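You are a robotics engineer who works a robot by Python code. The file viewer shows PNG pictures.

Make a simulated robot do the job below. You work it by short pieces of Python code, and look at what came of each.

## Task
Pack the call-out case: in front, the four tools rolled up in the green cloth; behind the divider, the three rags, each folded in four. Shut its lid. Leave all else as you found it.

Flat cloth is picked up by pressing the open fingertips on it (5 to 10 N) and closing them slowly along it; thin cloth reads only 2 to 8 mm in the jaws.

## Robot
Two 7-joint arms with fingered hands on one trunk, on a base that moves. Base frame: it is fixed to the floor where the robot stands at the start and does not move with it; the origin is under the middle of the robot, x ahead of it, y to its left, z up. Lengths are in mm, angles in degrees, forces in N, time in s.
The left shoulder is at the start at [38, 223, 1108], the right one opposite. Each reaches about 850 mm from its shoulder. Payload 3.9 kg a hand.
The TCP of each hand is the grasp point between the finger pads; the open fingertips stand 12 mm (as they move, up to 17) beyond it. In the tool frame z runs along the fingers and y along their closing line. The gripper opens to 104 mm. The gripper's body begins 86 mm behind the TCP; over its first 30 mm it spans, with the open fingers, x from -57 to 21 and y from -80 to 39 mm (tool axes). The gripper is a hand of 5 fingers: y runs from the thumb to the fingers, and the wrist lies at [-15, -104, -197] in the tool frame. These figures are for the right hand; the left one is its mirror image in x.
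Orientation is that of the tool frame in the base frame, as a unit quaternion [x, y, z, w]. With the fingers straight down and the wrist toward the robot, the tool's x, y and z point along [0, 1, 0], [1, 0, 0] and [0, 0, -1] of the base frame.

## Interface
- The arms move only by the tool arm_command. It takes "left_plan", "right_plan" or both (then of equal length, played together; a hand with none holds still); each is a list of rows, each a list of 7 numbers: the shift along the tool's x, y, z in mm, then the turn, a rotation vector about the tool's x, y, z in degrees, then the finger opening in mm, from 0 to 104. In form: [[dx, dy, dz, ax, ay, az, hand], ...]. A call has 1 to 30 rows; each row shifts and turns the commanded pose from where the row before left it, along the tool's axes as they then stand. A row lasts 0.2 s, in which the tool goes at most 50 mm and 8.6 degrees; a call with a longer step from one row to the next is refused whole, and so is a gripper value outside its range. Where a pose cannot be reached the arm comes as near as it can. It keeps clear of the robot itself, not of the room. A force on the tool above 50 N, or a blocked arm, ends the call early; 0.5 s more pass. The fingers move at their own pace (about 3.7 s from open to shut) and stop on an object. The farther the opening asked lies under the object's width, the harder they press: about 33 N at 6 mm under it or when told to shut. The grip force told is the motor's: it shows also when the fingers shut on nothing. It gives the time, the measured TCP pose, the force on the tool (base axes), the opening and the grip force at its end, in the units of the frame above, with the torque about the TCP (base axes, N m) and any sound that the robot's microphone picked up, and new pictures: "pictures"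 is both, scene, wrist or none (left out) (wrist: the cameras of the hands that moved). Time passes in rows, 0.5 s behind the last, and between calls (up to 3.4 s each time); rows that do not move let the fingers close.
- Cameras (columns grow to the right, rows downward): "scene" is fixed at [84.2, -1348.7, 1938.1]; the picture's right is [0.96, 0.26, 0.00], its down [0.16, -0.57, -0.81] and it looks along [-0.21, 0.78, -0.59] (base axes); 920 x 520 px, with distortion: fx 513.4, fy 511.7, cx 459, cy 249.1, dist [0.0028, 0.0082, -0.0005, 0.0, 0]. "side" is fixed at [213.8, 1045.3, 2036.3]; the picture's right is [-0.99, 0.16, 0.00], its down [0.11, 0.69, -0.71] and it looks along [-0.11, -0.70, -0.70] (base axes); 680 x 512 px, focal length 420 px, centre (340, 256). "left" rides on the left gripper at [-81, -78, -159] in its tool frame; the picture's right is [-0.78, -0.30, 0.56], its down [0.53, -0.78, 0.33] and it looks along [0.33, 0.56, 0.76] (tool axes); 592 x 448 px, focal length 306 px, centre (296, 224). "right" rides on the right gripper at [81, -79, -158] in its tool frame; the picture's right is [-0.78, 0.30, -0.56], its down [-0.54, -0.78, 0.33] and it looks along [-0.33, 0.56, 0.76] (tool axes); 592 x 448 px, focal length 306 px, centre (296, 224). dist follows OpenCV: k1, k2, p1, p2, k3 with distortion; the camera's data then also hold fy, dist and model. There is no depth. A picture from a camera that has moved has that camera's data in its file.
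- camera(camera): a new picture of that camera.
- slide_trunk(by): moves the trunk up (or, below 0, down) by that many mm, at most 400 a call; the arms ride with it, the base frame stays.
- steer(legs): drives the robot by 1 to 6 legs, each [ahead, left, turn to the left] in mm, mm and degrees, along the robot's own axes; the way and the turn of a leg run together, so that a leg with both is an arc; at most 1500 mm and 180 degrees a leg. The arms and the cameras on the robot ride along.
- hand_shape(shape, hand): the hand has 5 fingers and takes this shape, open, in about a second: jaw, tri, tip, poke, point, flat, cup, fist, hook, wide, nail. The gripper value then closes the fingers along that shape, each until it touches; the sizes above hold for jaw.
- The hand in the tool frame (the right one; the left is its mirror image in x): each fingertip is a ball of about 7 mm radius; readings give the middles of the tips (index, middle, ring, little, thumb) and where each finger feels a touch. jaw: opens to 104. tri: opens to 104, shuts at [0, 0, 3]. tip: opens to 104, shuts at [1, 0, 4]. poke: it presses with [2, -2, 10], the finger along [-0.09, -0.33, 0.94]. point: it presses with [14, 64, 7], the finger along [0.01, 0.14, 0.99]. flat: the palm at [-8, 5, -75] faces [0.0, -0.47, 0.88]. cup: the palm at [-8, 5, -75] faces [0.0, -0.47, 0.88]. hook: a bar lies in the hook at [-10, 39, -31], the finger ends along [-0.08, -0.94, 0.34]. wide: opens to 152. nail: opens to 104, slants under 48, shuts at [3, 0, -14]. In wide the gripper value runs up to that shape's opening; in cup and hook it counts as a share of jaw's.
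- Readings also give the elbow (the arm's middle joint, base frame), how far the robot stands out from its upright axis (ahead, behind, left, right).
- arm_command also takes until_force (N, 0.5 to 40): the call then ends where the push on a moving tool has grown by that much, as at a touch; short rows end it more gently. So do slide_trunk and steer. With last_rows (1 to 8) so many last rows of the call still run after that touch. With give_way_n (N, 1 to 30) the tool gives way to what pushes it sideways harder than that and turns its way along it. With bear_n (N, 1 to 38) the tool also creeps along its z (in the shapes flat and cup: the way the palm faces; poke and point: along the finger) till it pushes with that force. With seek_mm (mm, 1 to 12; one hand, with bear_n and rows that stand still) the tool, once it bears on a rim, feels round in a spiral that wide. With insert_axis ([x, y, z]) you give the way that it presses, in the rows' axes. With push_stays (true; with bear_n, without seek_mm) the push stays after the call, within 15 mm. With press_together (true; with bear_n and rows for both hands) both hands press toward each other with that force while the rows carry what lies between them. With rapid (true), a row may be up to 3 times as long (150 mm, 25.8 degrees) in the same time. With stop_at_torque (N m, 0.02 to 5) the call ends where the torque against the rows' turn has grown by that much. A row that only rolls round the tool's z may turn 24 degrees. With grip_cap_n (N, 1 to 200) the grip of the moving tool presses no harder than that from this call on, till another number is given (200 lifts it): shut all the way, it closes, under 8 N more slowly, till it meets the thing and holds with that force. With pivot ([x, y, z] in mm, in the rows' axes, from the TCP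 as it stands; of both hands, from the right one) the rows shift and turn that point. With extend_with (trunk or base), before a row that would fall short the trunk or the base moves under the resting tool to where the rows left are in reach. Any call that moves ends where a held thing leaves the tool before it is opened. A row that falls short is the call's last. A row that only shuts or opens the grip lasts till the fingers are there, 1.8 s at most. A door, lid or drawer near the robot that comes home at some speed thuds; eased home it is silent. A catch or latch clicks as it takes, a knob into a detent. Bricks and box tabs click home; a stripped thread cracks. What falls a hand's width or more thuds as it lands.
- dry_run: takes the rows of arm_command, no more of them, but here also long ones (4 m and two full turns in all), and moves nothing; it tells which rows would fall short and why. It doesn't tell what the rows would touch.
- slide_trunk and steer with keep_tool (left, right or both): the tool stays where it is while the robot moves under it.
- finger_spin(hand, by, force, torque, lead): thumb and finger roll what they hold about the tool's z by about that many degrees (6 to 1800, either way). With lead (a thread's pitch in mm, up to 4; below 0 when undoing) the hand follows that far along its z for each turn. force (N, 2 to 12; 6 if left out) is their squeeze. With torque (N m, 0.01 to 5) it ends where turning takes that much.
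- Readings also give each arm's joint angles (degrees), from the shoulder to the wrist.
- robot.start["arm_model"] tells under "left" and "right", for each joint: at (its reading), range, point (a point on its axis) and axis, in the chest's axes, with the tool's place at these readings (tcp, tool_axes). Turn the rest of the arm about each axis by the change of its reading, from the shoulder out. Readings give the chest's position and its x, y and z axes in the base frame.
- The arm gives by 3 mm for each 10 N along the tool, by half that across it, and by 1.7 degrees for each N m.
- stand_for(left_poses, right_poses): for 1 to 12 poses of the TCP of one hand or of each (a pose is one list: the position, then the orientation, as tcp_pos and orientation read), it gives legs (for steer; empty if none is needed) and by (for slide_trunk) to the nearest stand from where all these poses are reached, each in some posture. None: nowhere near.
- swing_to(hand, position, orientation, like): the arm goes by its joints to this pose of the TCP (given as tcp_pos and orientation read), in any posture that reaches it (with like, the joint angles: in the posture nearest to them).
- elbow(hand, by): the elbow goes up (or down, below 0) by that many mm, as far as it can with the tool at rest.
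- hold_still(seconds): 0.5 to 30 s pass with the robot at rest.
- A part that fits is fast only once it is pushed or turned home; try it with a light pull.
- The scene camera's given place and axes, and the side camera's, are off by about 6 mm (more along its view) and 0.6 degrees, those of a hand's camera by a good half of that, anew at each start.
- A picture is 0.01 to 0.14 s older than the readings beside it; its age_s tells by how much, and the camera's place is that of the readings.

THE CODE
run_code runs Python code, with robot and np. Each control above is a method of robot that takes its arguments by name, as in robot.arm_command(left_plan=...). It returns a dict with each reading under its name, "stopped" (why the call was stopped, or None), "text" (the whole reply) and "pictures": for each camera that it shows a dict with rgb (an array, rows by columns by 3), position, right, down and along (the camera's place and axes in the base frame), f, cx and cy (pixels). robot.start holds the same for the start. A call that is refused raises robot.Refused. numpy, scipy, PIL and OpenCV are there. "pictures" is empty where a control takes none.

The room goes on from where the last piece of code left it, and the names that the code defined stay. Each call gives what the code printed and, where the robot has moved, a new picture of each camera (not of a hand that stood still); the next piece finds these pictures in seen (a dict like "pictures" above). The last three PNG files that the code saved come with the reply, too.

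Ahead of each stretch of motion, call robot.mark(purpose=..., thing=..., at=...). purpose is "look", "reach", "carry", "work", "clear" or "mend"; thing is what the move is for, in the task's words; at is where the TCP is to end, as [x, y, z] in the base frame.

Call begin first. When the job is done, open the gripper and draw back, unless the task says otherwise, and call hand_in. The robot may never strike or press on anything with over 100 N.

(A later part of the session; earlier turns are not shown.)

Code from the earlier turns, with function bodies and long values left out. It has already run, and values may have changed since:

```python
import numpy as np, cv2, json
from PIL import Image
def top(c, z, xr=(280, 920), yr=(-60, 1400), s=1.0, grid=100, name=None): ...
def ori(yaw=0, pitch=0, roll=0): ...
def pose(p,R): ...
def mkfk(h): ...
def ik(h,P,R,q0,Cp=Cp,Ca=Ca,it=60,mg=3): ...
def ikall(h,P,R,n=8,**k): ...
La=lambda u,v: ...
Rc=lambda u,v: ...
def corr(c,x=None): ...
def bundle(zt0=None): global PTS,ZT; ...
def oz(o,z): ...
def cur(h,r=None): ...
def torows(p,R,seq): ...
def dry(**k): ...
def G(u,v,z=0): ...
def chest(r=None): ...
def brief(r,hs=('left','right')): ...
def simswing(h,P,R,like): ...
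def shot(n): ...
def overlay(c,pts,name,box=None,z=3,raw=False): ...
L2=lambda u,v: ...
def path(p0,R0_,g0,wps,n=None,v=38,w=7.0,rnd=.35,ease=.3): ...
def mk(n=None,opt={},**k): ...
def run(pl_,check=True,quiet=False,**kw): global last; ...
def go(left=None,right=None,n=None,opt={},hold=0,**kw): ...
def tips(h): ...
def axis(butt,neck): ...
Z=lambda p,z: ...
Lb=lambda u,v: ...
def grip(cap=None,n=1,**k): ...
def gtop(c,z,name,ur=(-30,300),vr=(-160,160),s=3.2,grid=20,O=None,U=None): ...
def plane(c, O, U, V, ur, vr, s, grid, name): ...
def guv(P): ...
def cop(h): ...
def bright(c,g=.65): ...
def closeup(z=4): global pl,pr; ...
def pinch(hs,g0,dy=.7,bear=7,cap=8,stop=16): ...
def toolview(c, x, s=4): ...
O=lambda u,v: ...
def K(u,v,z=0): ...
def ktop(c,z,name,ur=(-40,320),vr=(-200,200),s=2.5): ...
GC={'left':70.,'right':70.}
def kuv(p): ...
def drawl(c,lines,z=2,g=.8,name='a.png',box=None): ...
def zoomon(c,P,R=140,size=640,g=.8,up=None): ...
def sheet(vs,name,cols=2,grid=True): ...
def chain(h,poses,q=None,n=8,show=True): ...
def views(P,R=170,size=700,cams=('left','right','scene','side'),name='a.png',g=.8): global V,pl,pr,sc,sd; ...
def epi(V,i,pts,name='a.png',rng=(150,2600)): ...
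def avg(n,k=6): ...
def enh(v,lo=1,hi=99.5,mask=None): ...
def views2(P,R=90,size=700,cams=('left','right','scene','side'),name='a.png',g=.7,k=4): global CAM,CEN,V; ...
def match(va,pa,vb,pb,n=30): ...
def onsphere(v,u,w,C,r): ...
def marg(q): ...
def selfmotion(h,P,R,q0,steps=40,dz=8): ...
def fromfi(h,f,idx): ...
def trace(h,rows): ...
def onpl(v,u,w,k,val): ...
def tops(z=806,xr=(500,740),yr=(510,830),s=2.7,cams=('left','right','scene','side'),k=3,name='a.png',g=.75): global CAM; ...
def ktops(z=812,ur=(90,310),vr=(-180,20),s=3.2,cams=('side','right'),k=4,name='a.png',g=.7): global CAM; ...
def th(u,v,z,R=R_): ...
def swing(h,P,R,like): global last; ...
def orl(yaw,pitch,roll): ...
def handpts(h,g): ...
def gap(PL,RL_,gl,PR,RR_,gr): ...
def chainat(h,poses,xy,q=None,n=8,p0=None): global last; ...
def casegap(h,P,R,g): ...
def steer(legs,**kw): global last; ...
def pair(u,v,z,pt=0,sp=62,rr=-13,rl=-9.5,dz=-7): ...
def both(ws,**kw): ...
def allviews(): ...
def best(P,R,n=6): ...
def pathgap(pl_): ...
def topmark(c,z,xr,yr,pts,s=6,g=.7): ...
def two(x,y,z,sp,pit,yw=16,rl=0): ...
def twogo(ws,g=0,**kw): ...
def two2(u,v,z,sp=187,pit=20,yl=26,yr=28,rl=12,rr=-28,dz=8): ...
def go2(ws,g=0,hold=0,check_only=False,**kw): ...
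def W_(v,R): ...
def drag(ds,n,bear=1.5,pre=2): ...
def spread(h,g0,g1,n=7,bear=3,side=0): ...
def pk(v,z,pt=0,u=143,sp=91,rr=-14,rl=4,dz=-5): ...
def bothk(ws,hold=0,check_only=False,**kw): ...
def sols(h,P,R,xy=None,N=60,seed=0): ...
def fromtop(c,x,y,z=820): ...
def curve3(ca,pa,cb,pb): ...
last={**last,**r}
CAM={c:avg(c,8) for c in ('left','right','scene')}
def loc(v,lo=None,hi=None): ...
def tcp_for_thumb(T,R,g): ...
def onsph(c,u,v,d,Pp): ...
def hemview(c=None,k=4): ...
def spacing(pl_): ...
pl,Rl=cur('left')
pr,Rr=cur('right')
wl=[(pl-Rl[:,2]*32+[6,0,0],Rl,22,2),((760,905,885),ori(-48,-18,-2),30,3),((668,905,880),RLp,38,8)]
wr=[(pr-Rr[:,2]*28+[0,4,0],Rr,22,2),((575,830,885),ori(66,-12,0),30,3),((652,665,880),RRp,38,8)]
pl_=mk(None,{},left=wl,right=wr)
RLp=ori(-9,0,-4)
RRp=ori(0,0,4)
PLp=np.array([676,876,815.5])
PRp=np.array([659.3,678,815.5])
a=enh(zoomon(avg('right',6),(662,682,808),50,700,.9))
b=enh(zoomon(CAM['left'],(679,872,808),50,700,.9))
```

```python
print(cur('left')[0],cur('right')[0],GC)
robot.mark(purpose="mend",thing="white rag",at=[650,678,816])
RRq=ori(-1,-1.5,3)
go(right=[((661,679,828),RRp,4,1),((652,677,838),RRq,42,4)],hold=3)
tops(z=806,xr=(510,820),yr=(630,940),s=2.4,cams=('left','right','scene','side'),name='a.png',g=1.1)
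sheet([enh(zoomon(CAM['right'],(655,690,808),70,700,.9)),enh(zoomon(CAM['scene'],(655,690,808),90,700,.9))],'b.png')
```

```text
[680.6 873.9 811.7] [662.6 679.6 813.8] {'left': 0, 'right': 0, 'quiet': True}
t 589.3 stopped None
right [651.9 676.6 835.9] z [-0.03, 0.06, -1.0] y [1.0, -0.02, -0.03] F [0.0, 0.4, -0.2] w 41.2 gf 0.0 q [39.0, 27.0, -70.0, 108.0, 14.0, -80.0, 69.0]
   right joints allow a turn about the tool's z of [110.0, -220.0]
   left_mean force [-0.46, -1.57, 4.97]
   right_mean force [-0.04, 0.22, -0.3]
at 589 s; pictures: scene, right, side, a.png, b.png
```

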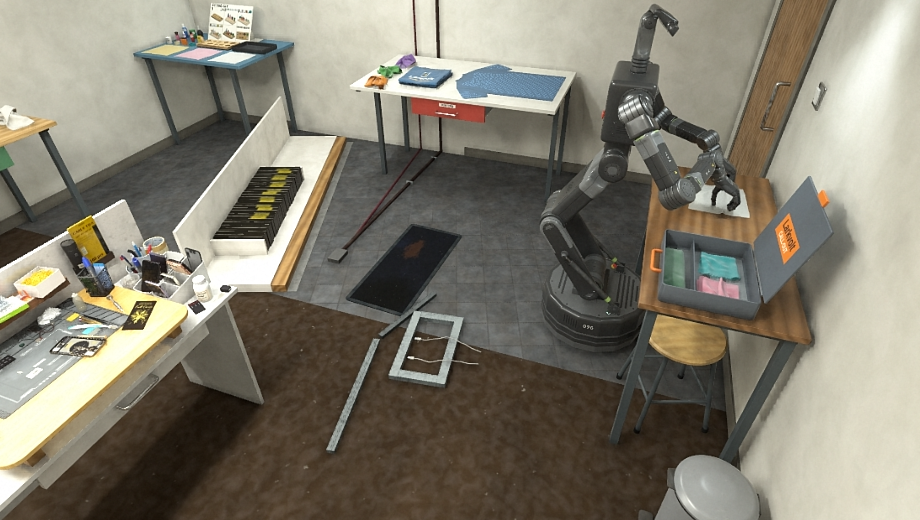

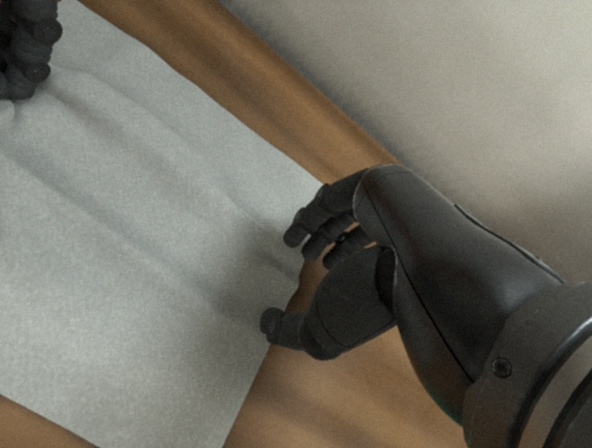

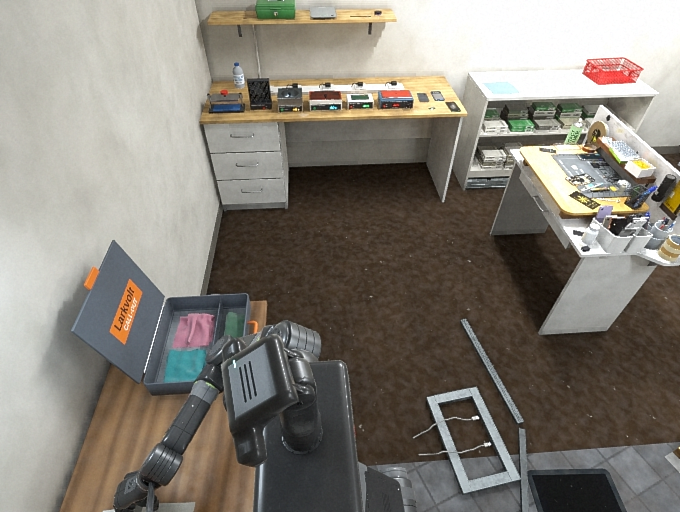

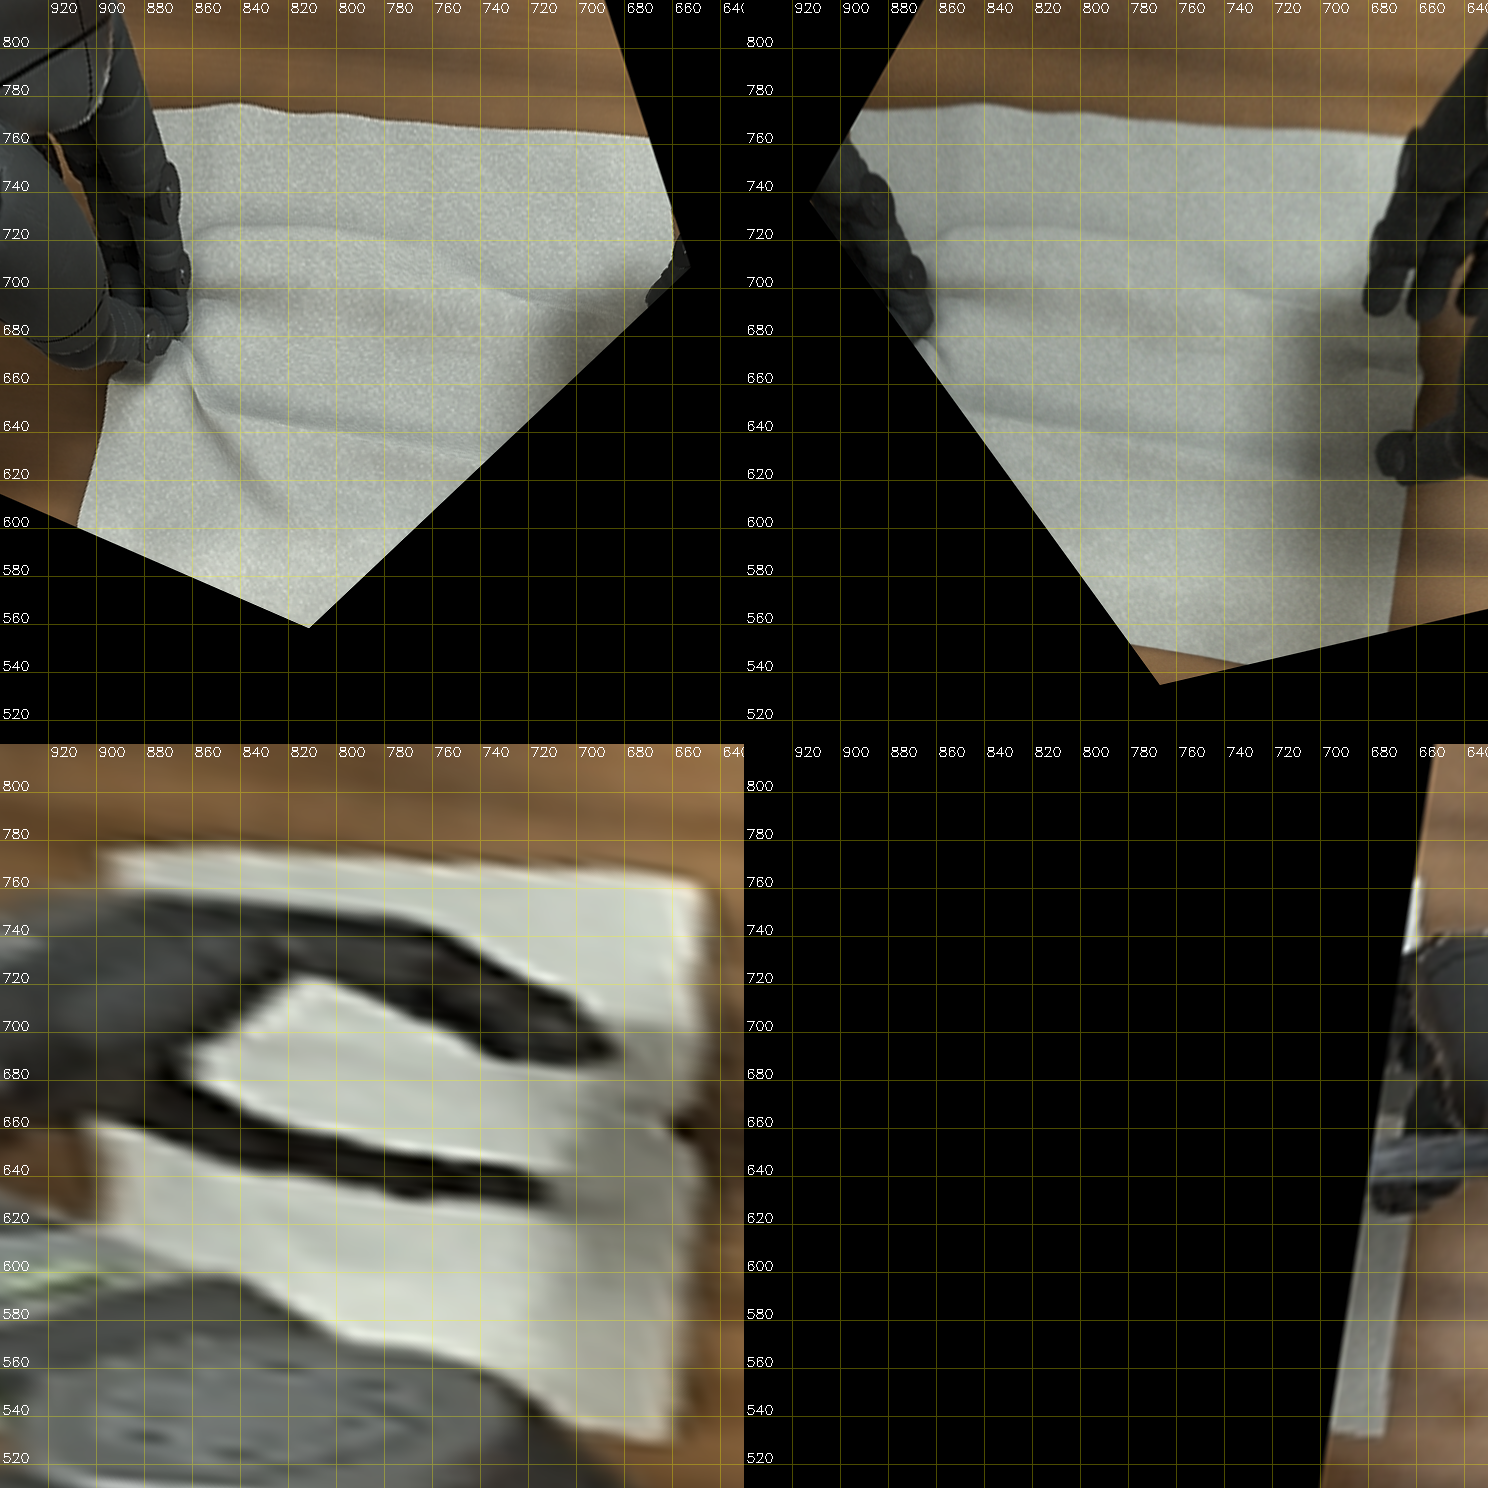

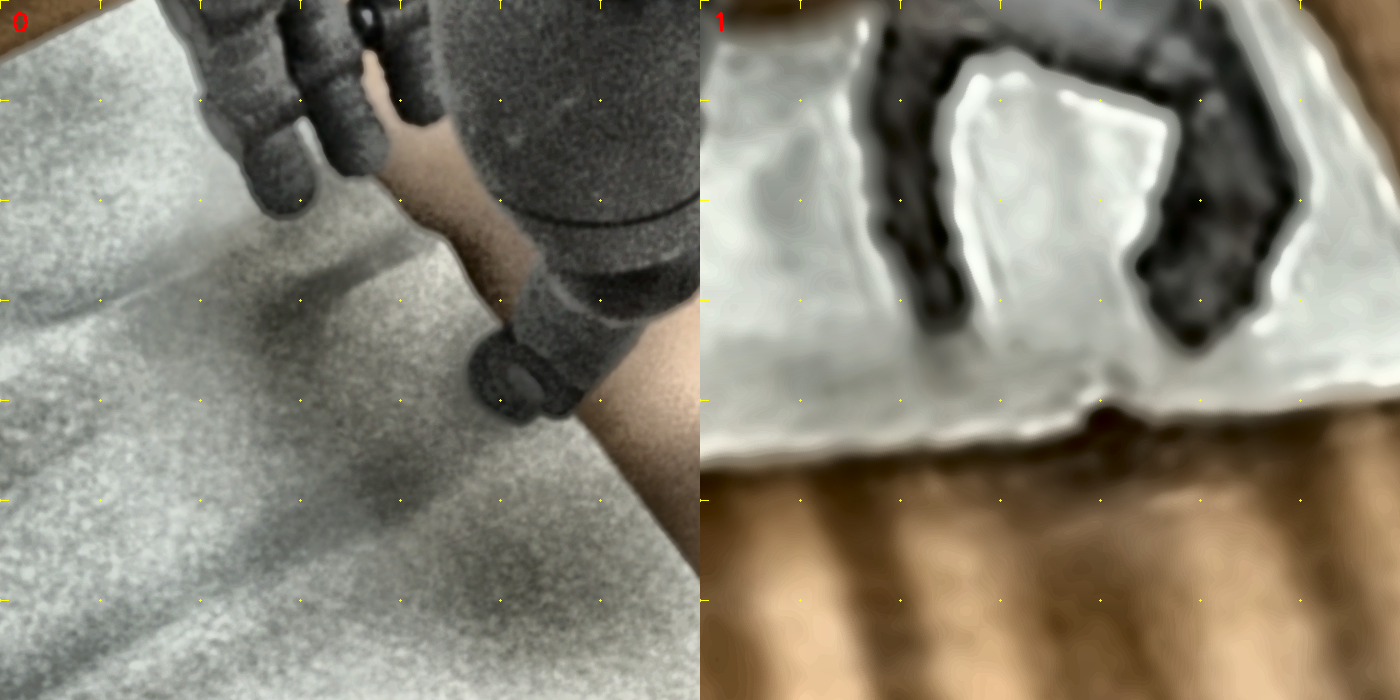

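```python
GC.pop('quiet',None)
RRq=ori(-3,-1.5,2.5);PRq=np.array([647.5,681,816.])
print(gap(*cur('left'),0,PRq,RRq,48))
robot.mark(purpose="mend",thing="white rag",at=PRq.tolist())
go(right=[(PRq+[0,0,8],RRq,48,2),(PRq,RRq,48,1)],quiet=True)
pinch(['right'],48,bear=6.5,cap=10)
tops(z=806,xr=(510,820),yr=(630,940),s=2.4,cams=('right','scene'),name='a.png',g=1.1)
sheet([enh(zoomon(CAM['right'],(652,686,810),60,700,.9)),enh(zoomon(CAM['scene'],(652,686,810),90,700,.9))],'b.png')
```

```text
(np.float64(16.7), [-81.0, -79.0, -158.0], [81.0, -79.0, -158.0])
t 596.0 stopped None
right [650.2 682.2 813. ] z [-0.02, 0.04, -1.0] y [1.0, -0.05, -0.02] F [0.0, 0.5, 3.9] w 0.0 gf 9.9 q [37.0, 25.0, -71.0, 105.0, 10.0, -80.0, 71.0]
   right joints allow a turn about the tool's z of [60.0, -220.0]
   left_mean force [-0.16, -1.36, 1.14]
   right_mean force [0.13, 0.9, 3.87]
first part: stopped in row 7 (right hand): the held thing left the tool; the commanded pose is now the measured one
right [[7.0, 4.0, 4.7], [-11.5, 3.8, 3.2], [-27.8, 0.8, 0.4], [-43.2, 0.5, -11.8], [-0.1, -6.7, 3.8]]
at 596 s; pictures: scene, right, side, a.png, b.png
```

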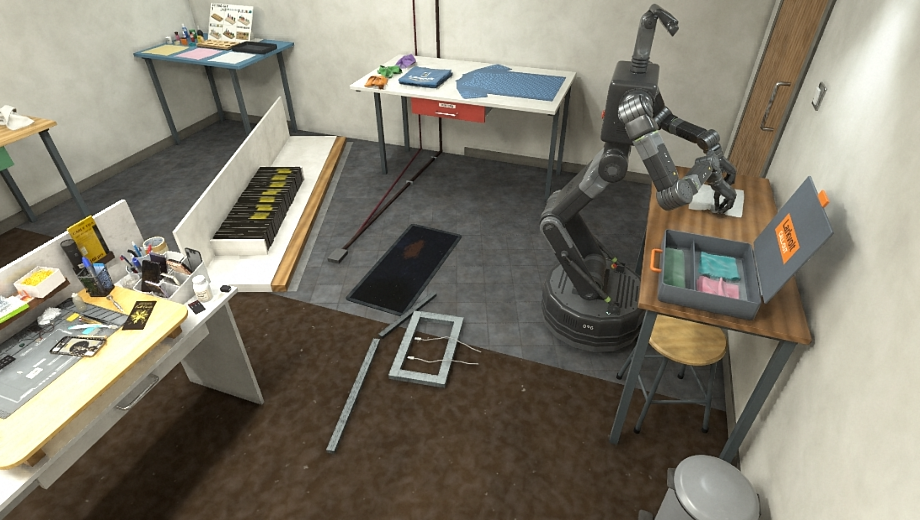

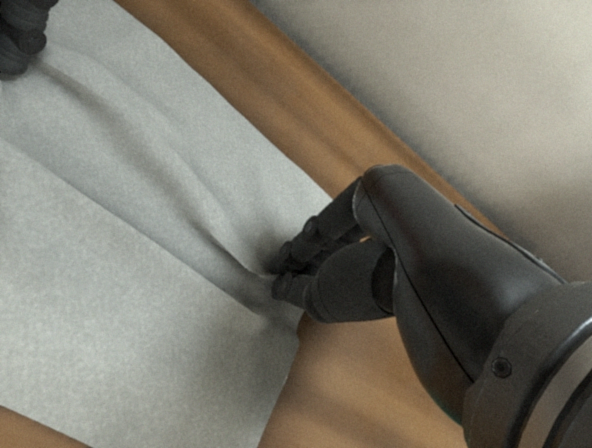

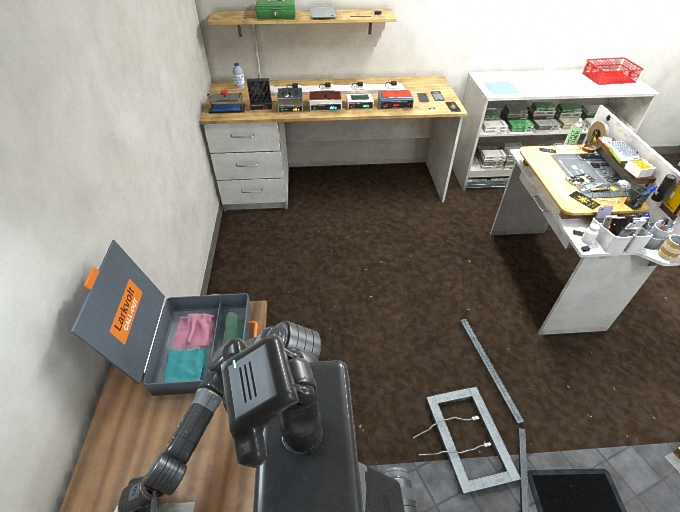

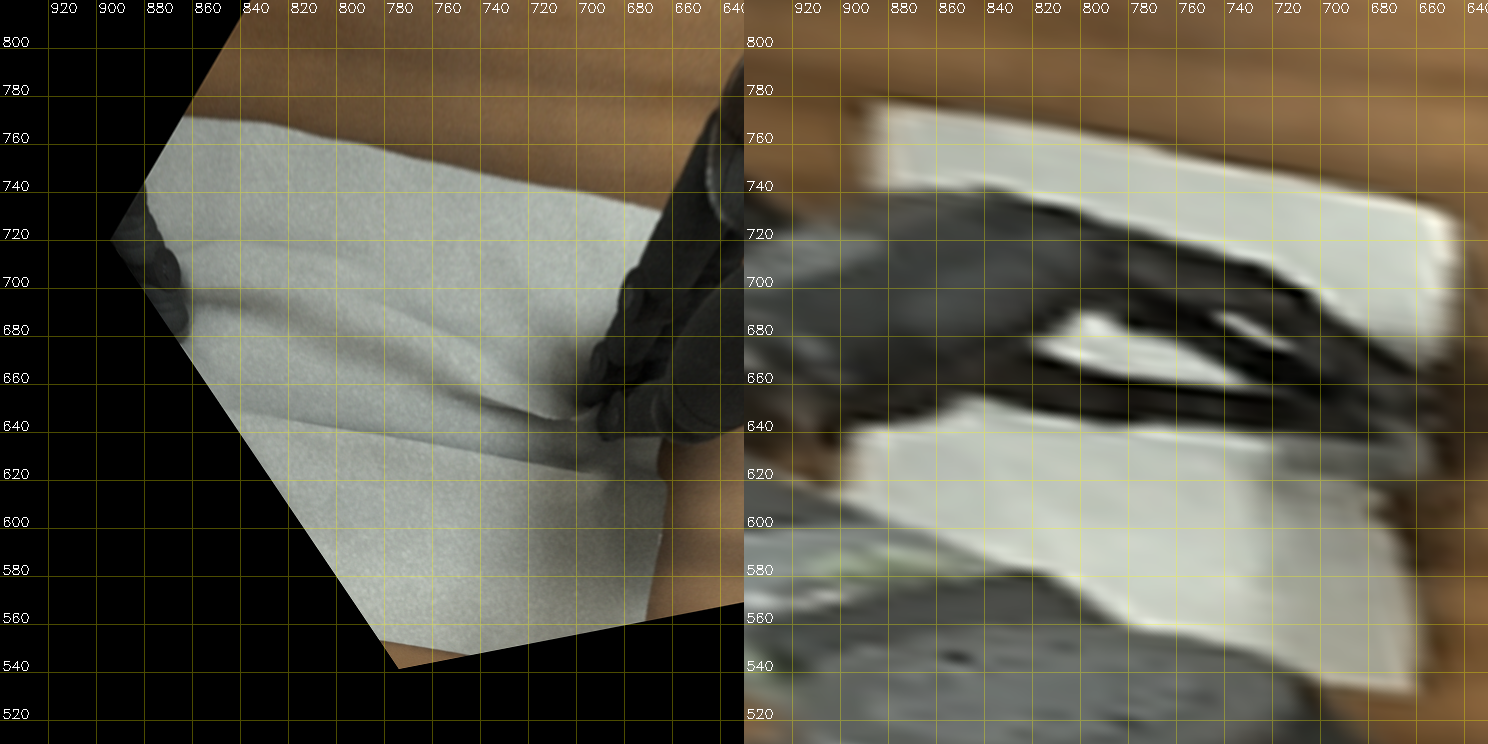

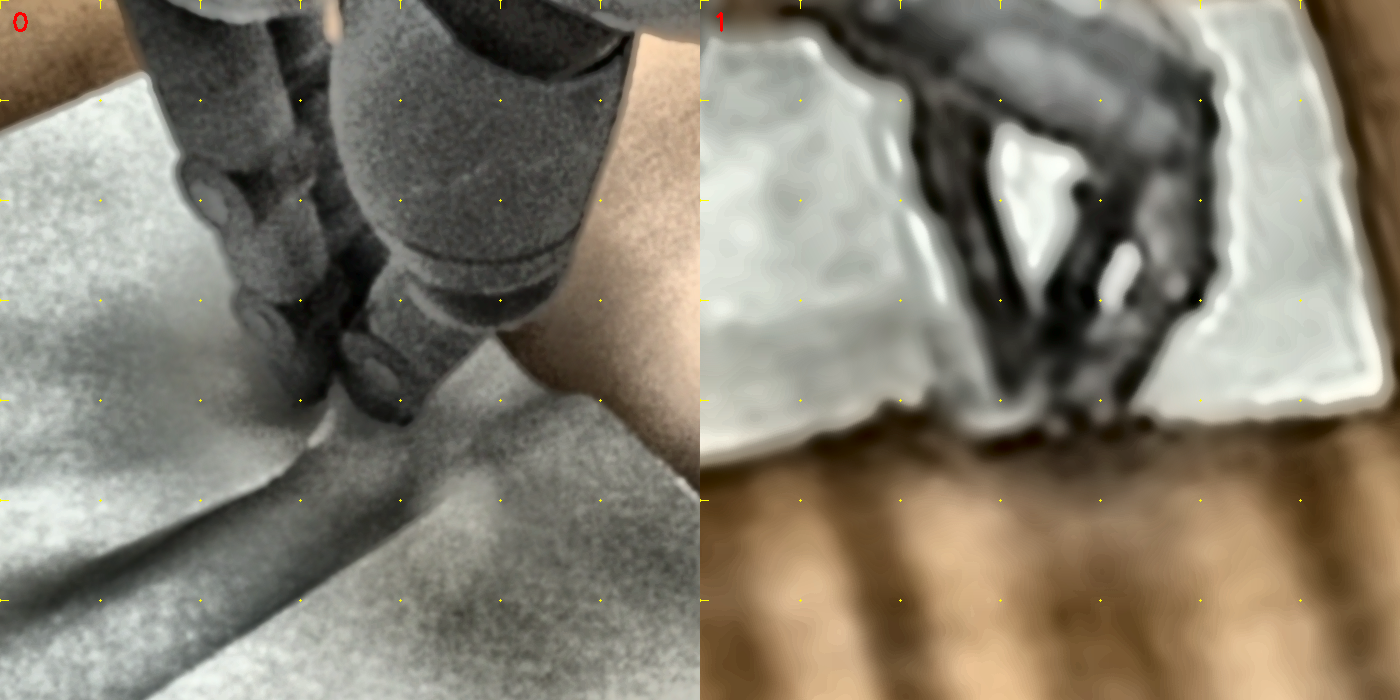

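```python
robot.mark(purpose="mend",thing="white rag",at=[651,682,815])
Rt=ori(-4,-4,3);Pt=np.array([631.,684,817.])
print(gap(*cur('left'),0,Pt,Rt,68),gap(*cur('left'),0,Pt+[20,0,0],Rt,28))
run({'right':[[0,0,-2,0,0,0,10],[0,0,-5,0,0,0,18]]},check=False,quiet=True)
go(right=[((645,683,842),Rt,44,3),(Pt+[0,0,20],Rt,68,3)],hold=2,quiet=True)
tops(z=806,xr=(510,820),yr=(630,940),s=2.4,cams=('right','scene'),name='a.png',g=1.1)
sheet([enh(zoomon(CAM['right'],(640,686,810),80,700,.9)),enh(zoomon(CAM['scene'],(640,686,810),120,700,.9))],'b.png');print(tips('right'))
```

```text
(np.float64(17.6), [-81.0, -79.0, -158.0], [81.0, -79.0, -158.0]) (np.float64(13.6), [-81.0, -79.0, -158.0], [81.0, -79.0, -158.0])
[[671.7 687.1 830.5]
 [671.8 669.6 828.8]
 [669.4 652.5 832.2]
 [671.8 638.  844.5]
 [588.9 686.8 835.8]]
at 599 s; pictures: scene, right, side, a.png, b.png
```

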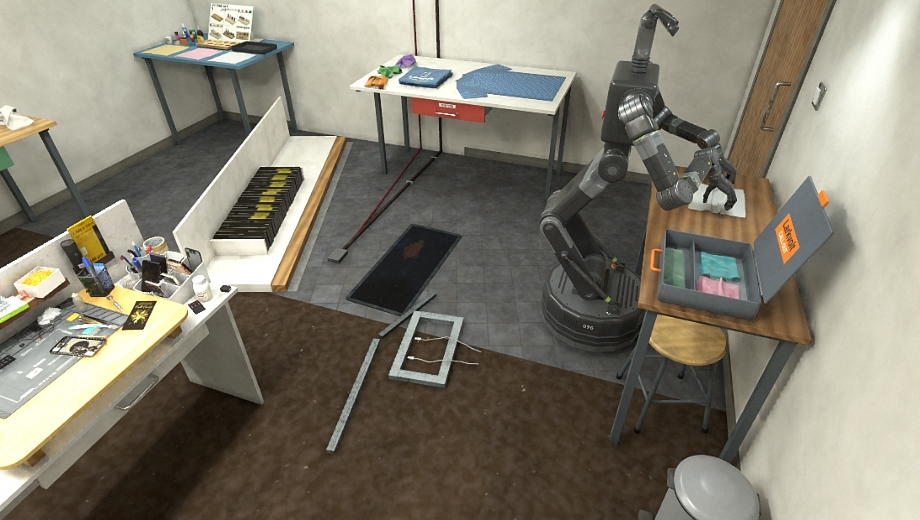

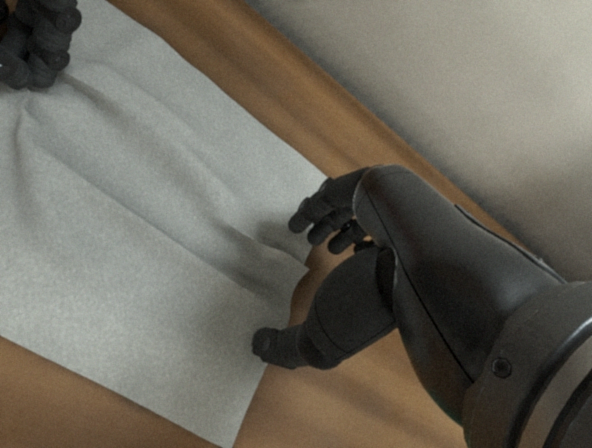

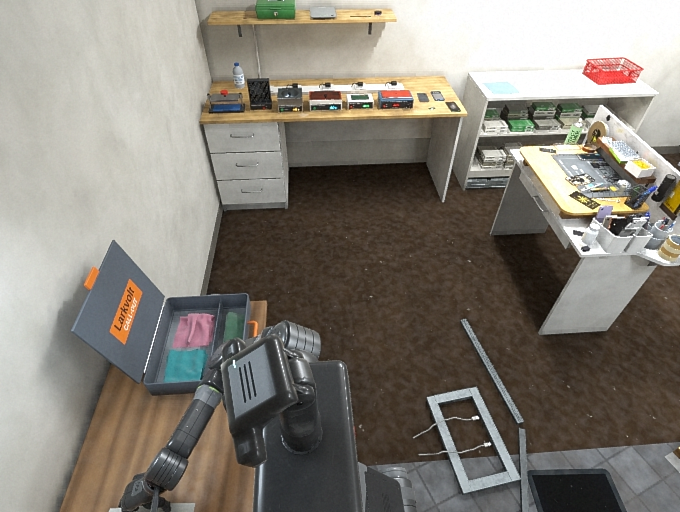

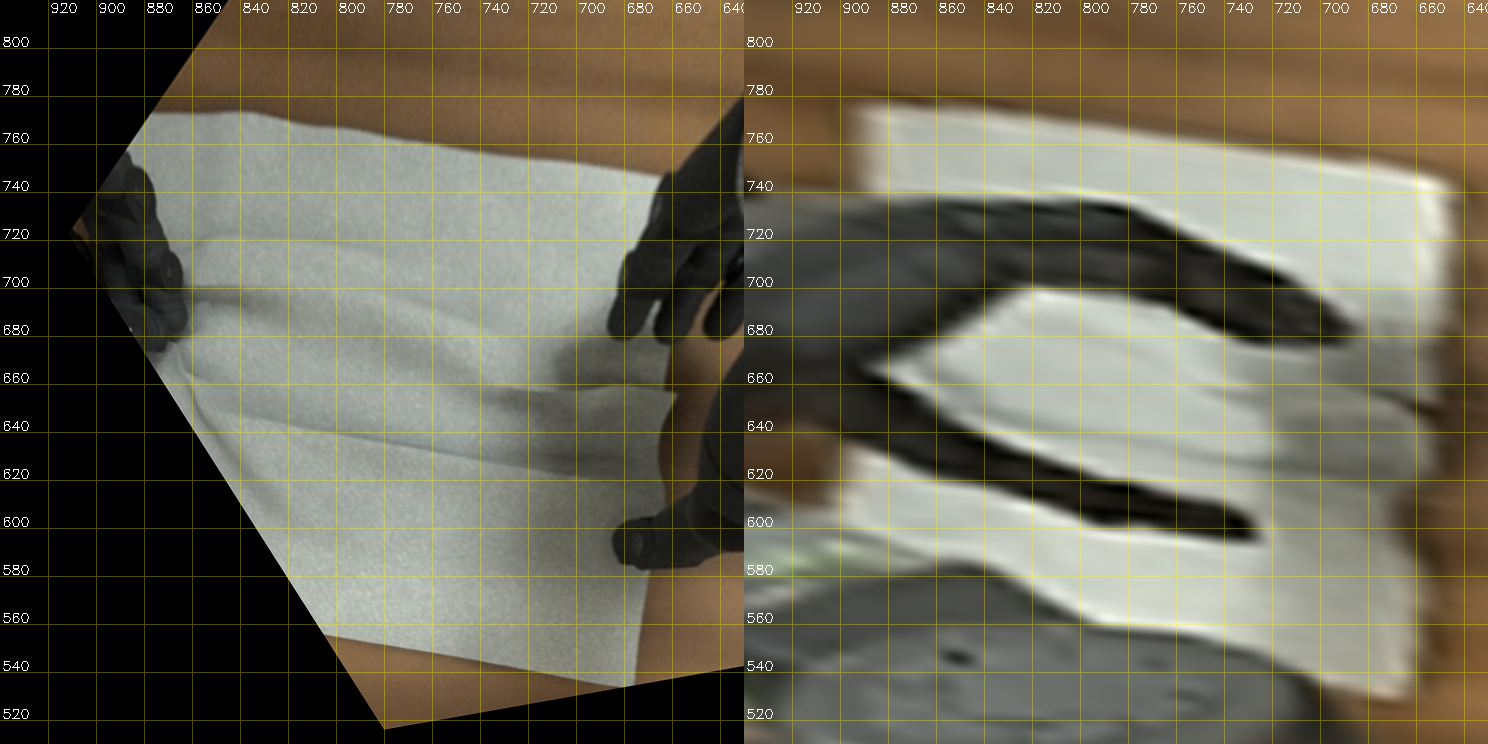

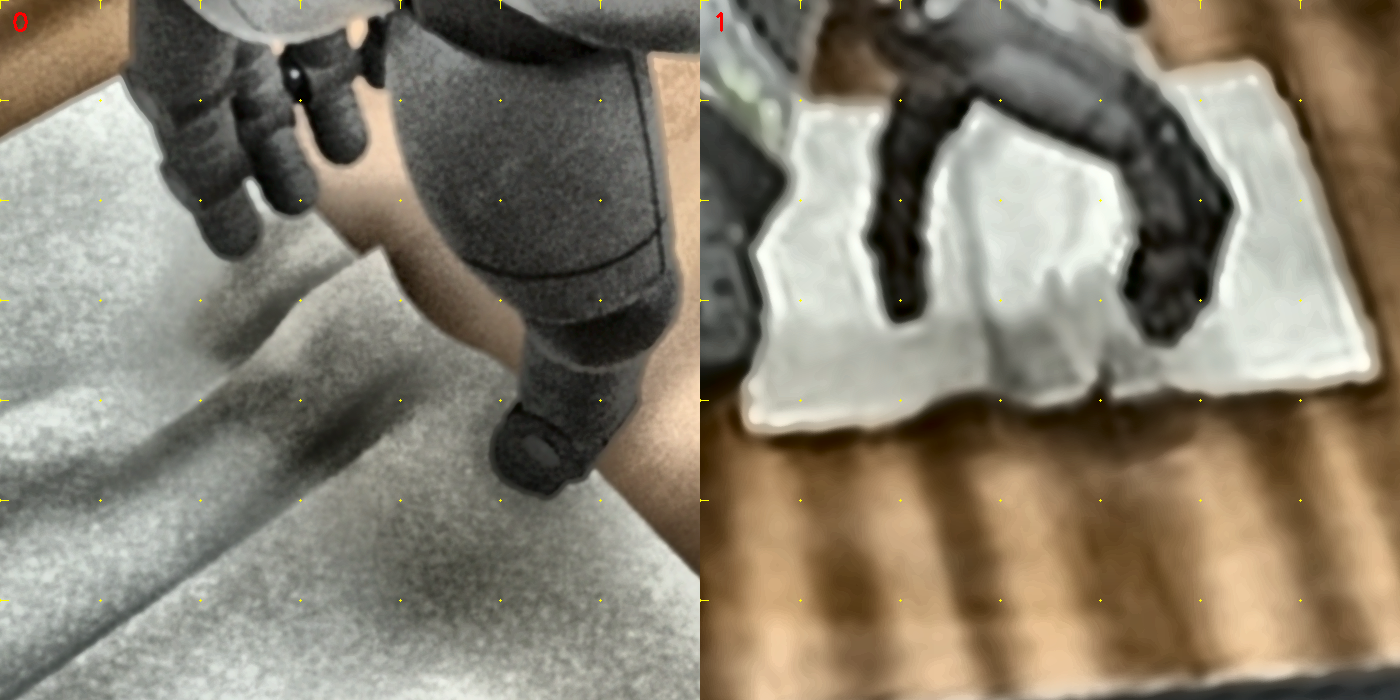

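```python
Rt=ori(-4,2,3.5);Pt=np.array([640.,684,816.5])
print(gap(*cur('left'),0,Pt,Rt,56))
robot.mark(purpose="mend",thing="white rag",at=Pt.tolist())
go(right=[(Pt+[0,0,9],Rt,56,2),(Pt,Rt,56,1)],quiet=True);print(tips('right'))
rows=[[0,0,0,0,0,0,56]]*3+[[0,.3,0,0,0,0,g] for g in (52,48,44,40,36,32,28,24)]
r=run({'right':rows},check=False,bear_n=5.5,grip_cap_n=10);print(tips('right'))
tops(z=806,xr=(510,820),yr=(630,940),s=2.4,cams=('right','scene'),name='a.png',g=1.1)
sheet([enh(zoomon(CAM['right'],(640,686,815),70,700,.9)),enh(zoomon(CAM['scene'],(640,686,810),120,700,.9))],'b.png')
```

```text
(np.float64(20.5), [-81.0, -79.0, -158.0], [81.0, -79.0, -158.0])
[[676.1 688.6 813.3]
 [676.7 671.  813.4]
 [674.5 654.3 815.7]
 [674.7 637.8 827.8]
 [604.6 687.3 811.9]]
t 604.8 stopped None
right [643.9 684.9 812.8] z [0.04, 0.06, -1.0] y [1.0, -0.07, 0.03] F [2.0, -0.2, 7.9] w 24.4 gf 0.1 q [34.0, 25.0, -70.0, 107.0, 4.0, -79.0, 74.0]
   right joints allow a turn about the tool's z of [60.0, -70.0]
[[663.7 689.2 809.6]
 [661.5 672.3 809.3]
 [662.2 655.6 811.7]
 [661.4 639.6 823. ]
 [626.6 685.7 809.6]]
at 605 s; pictures: scene, right, side, a.png, b.png
```

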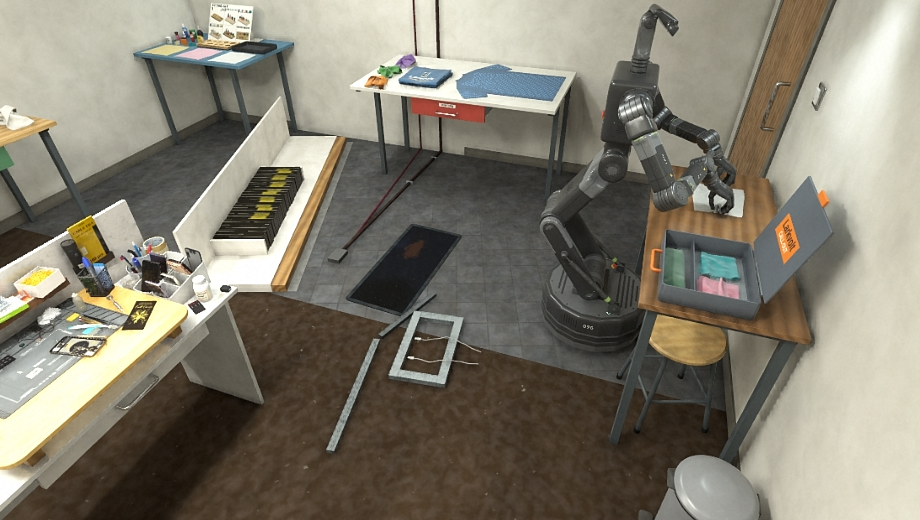

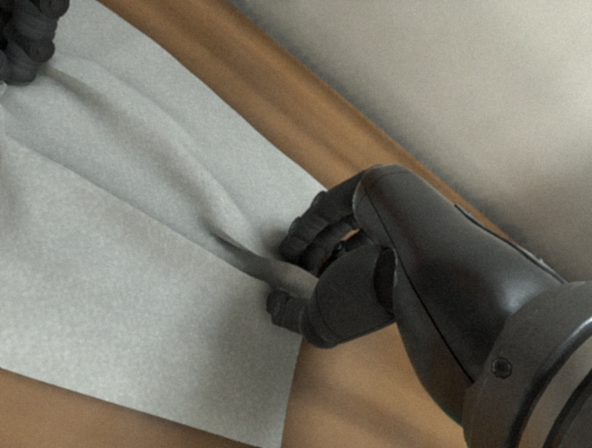

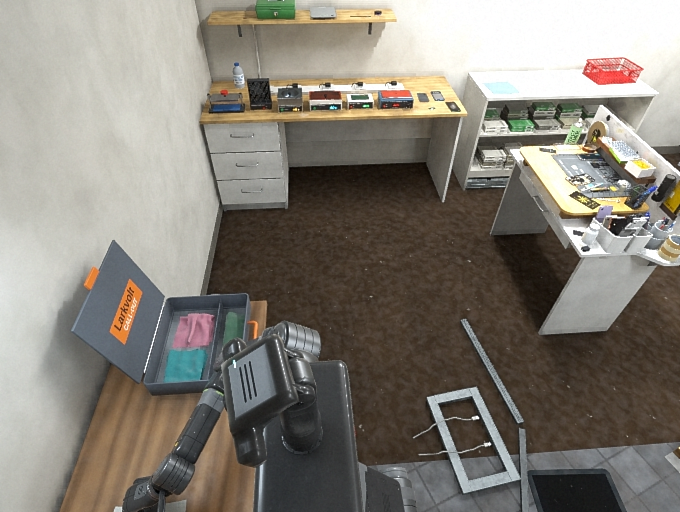

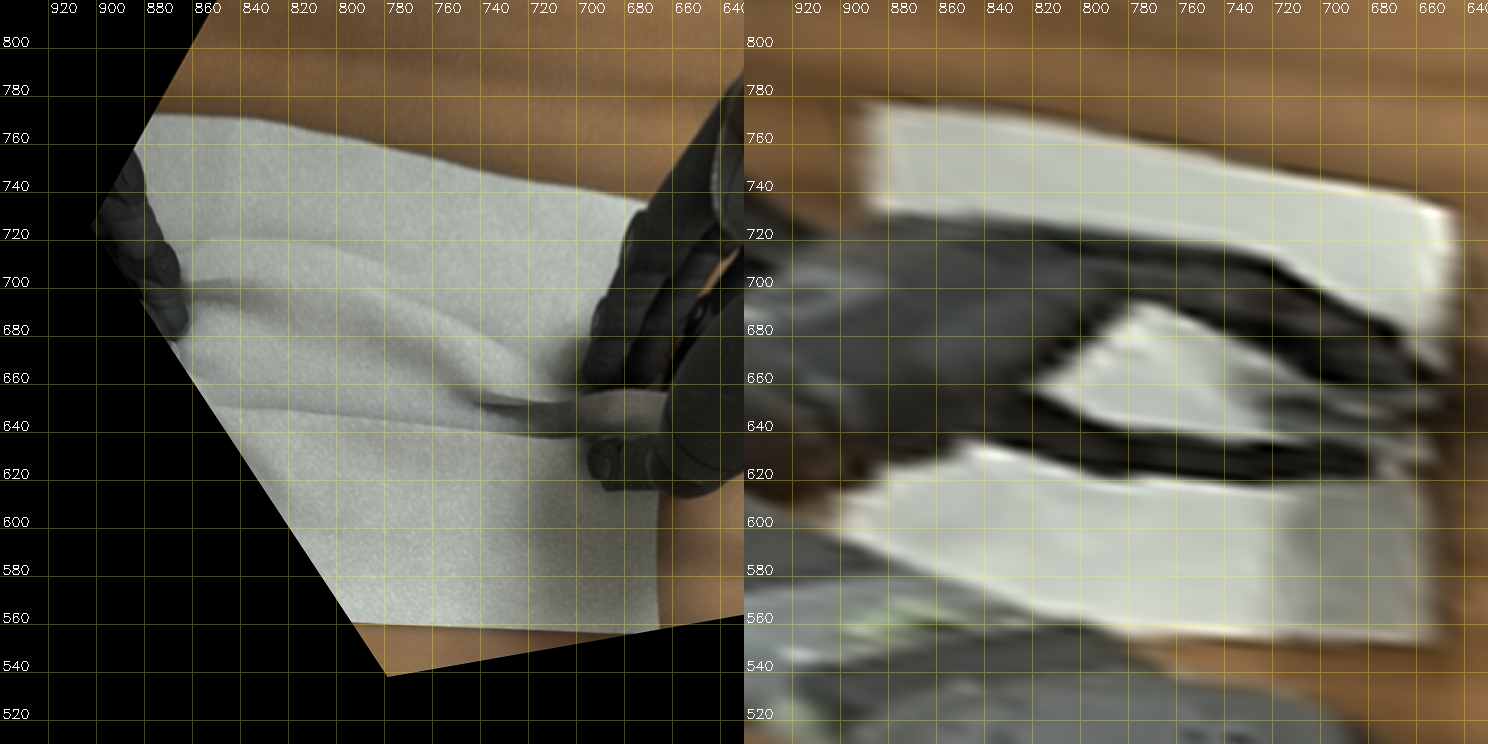

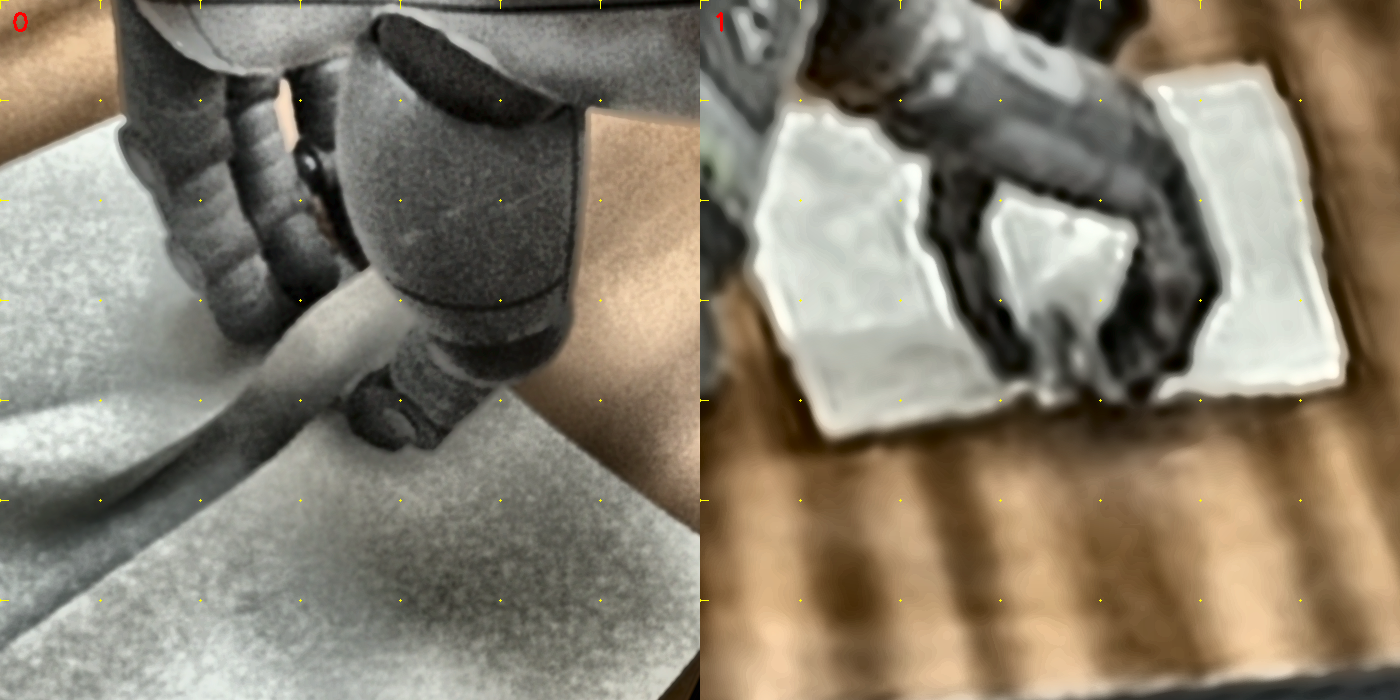

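```python
print(cur('left')[0],cur('right')[0],GC)
robot.mark(purpose="work",thing="white rag",at=[645,685,817])
run({'right':[[0,.5,-2,0,0,0,18],[0,.5,-2,0,0,0,10],[0,0,0,0,0,0,0],[0,0,0,0,0,0,0]]},check=False,grip_cap_n=10)
print(last['right_fingertips'],last['left_fingertips'],last['left_gripper_width'])
CAM={c:avg(c,4) for c in ('left','right','scene')}
sheet([enh(zoomon(CAM['right'],(645,688,815),60,700,.9)),enh(zoomon(CAM['left'],(679,872,808),60,700,.9))],'b.png')
Image.fromarray(np.hstack([top(corr(CAM[c]),803,xr=(510,820),yr=(630,940),s=2.4,grid=20) for c in ('right','scene')])).save('a.png')
```

```text
[680.8 874.2 812.5] [643.9 684.9 812.8] {'left': 0, 'right': 24}
t 606.2 stopped None
right [643.7 684.5 812.6] z [0.04, 0.06, -1.0] y [1.0, -0.07, 0.03] F [0.1, 0.6, 0.3] w 11.2 gf 9.9 q [34.0, 25.0, -70.0, 107.0, 4.0, -79.0, 74.0]
   right joints allow a turn about the tool's z of [60.0, -70.0]
   left_mean force [-0.27, -1.12, 1.32]
   right_mean force [0.03, 0.61, 0.32]
[[5.9, 10.9, 2.7], [-11.3, 10.5, 2.8], [-28.0, 10.4, -0.5], [-43.0, 11.1, -12.5], [1.1, -2.6, -0.2]] [[-6.3, 6.7, 3.7], [11.0, 8.1, 3.1], [27.5, 3.5, 1.1], [42.3, 6.0, -11.5], [0.8, -1.6, 1.5]] 3.6
at 606 s; pictures: scene, right, side, b.png, a.png
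```

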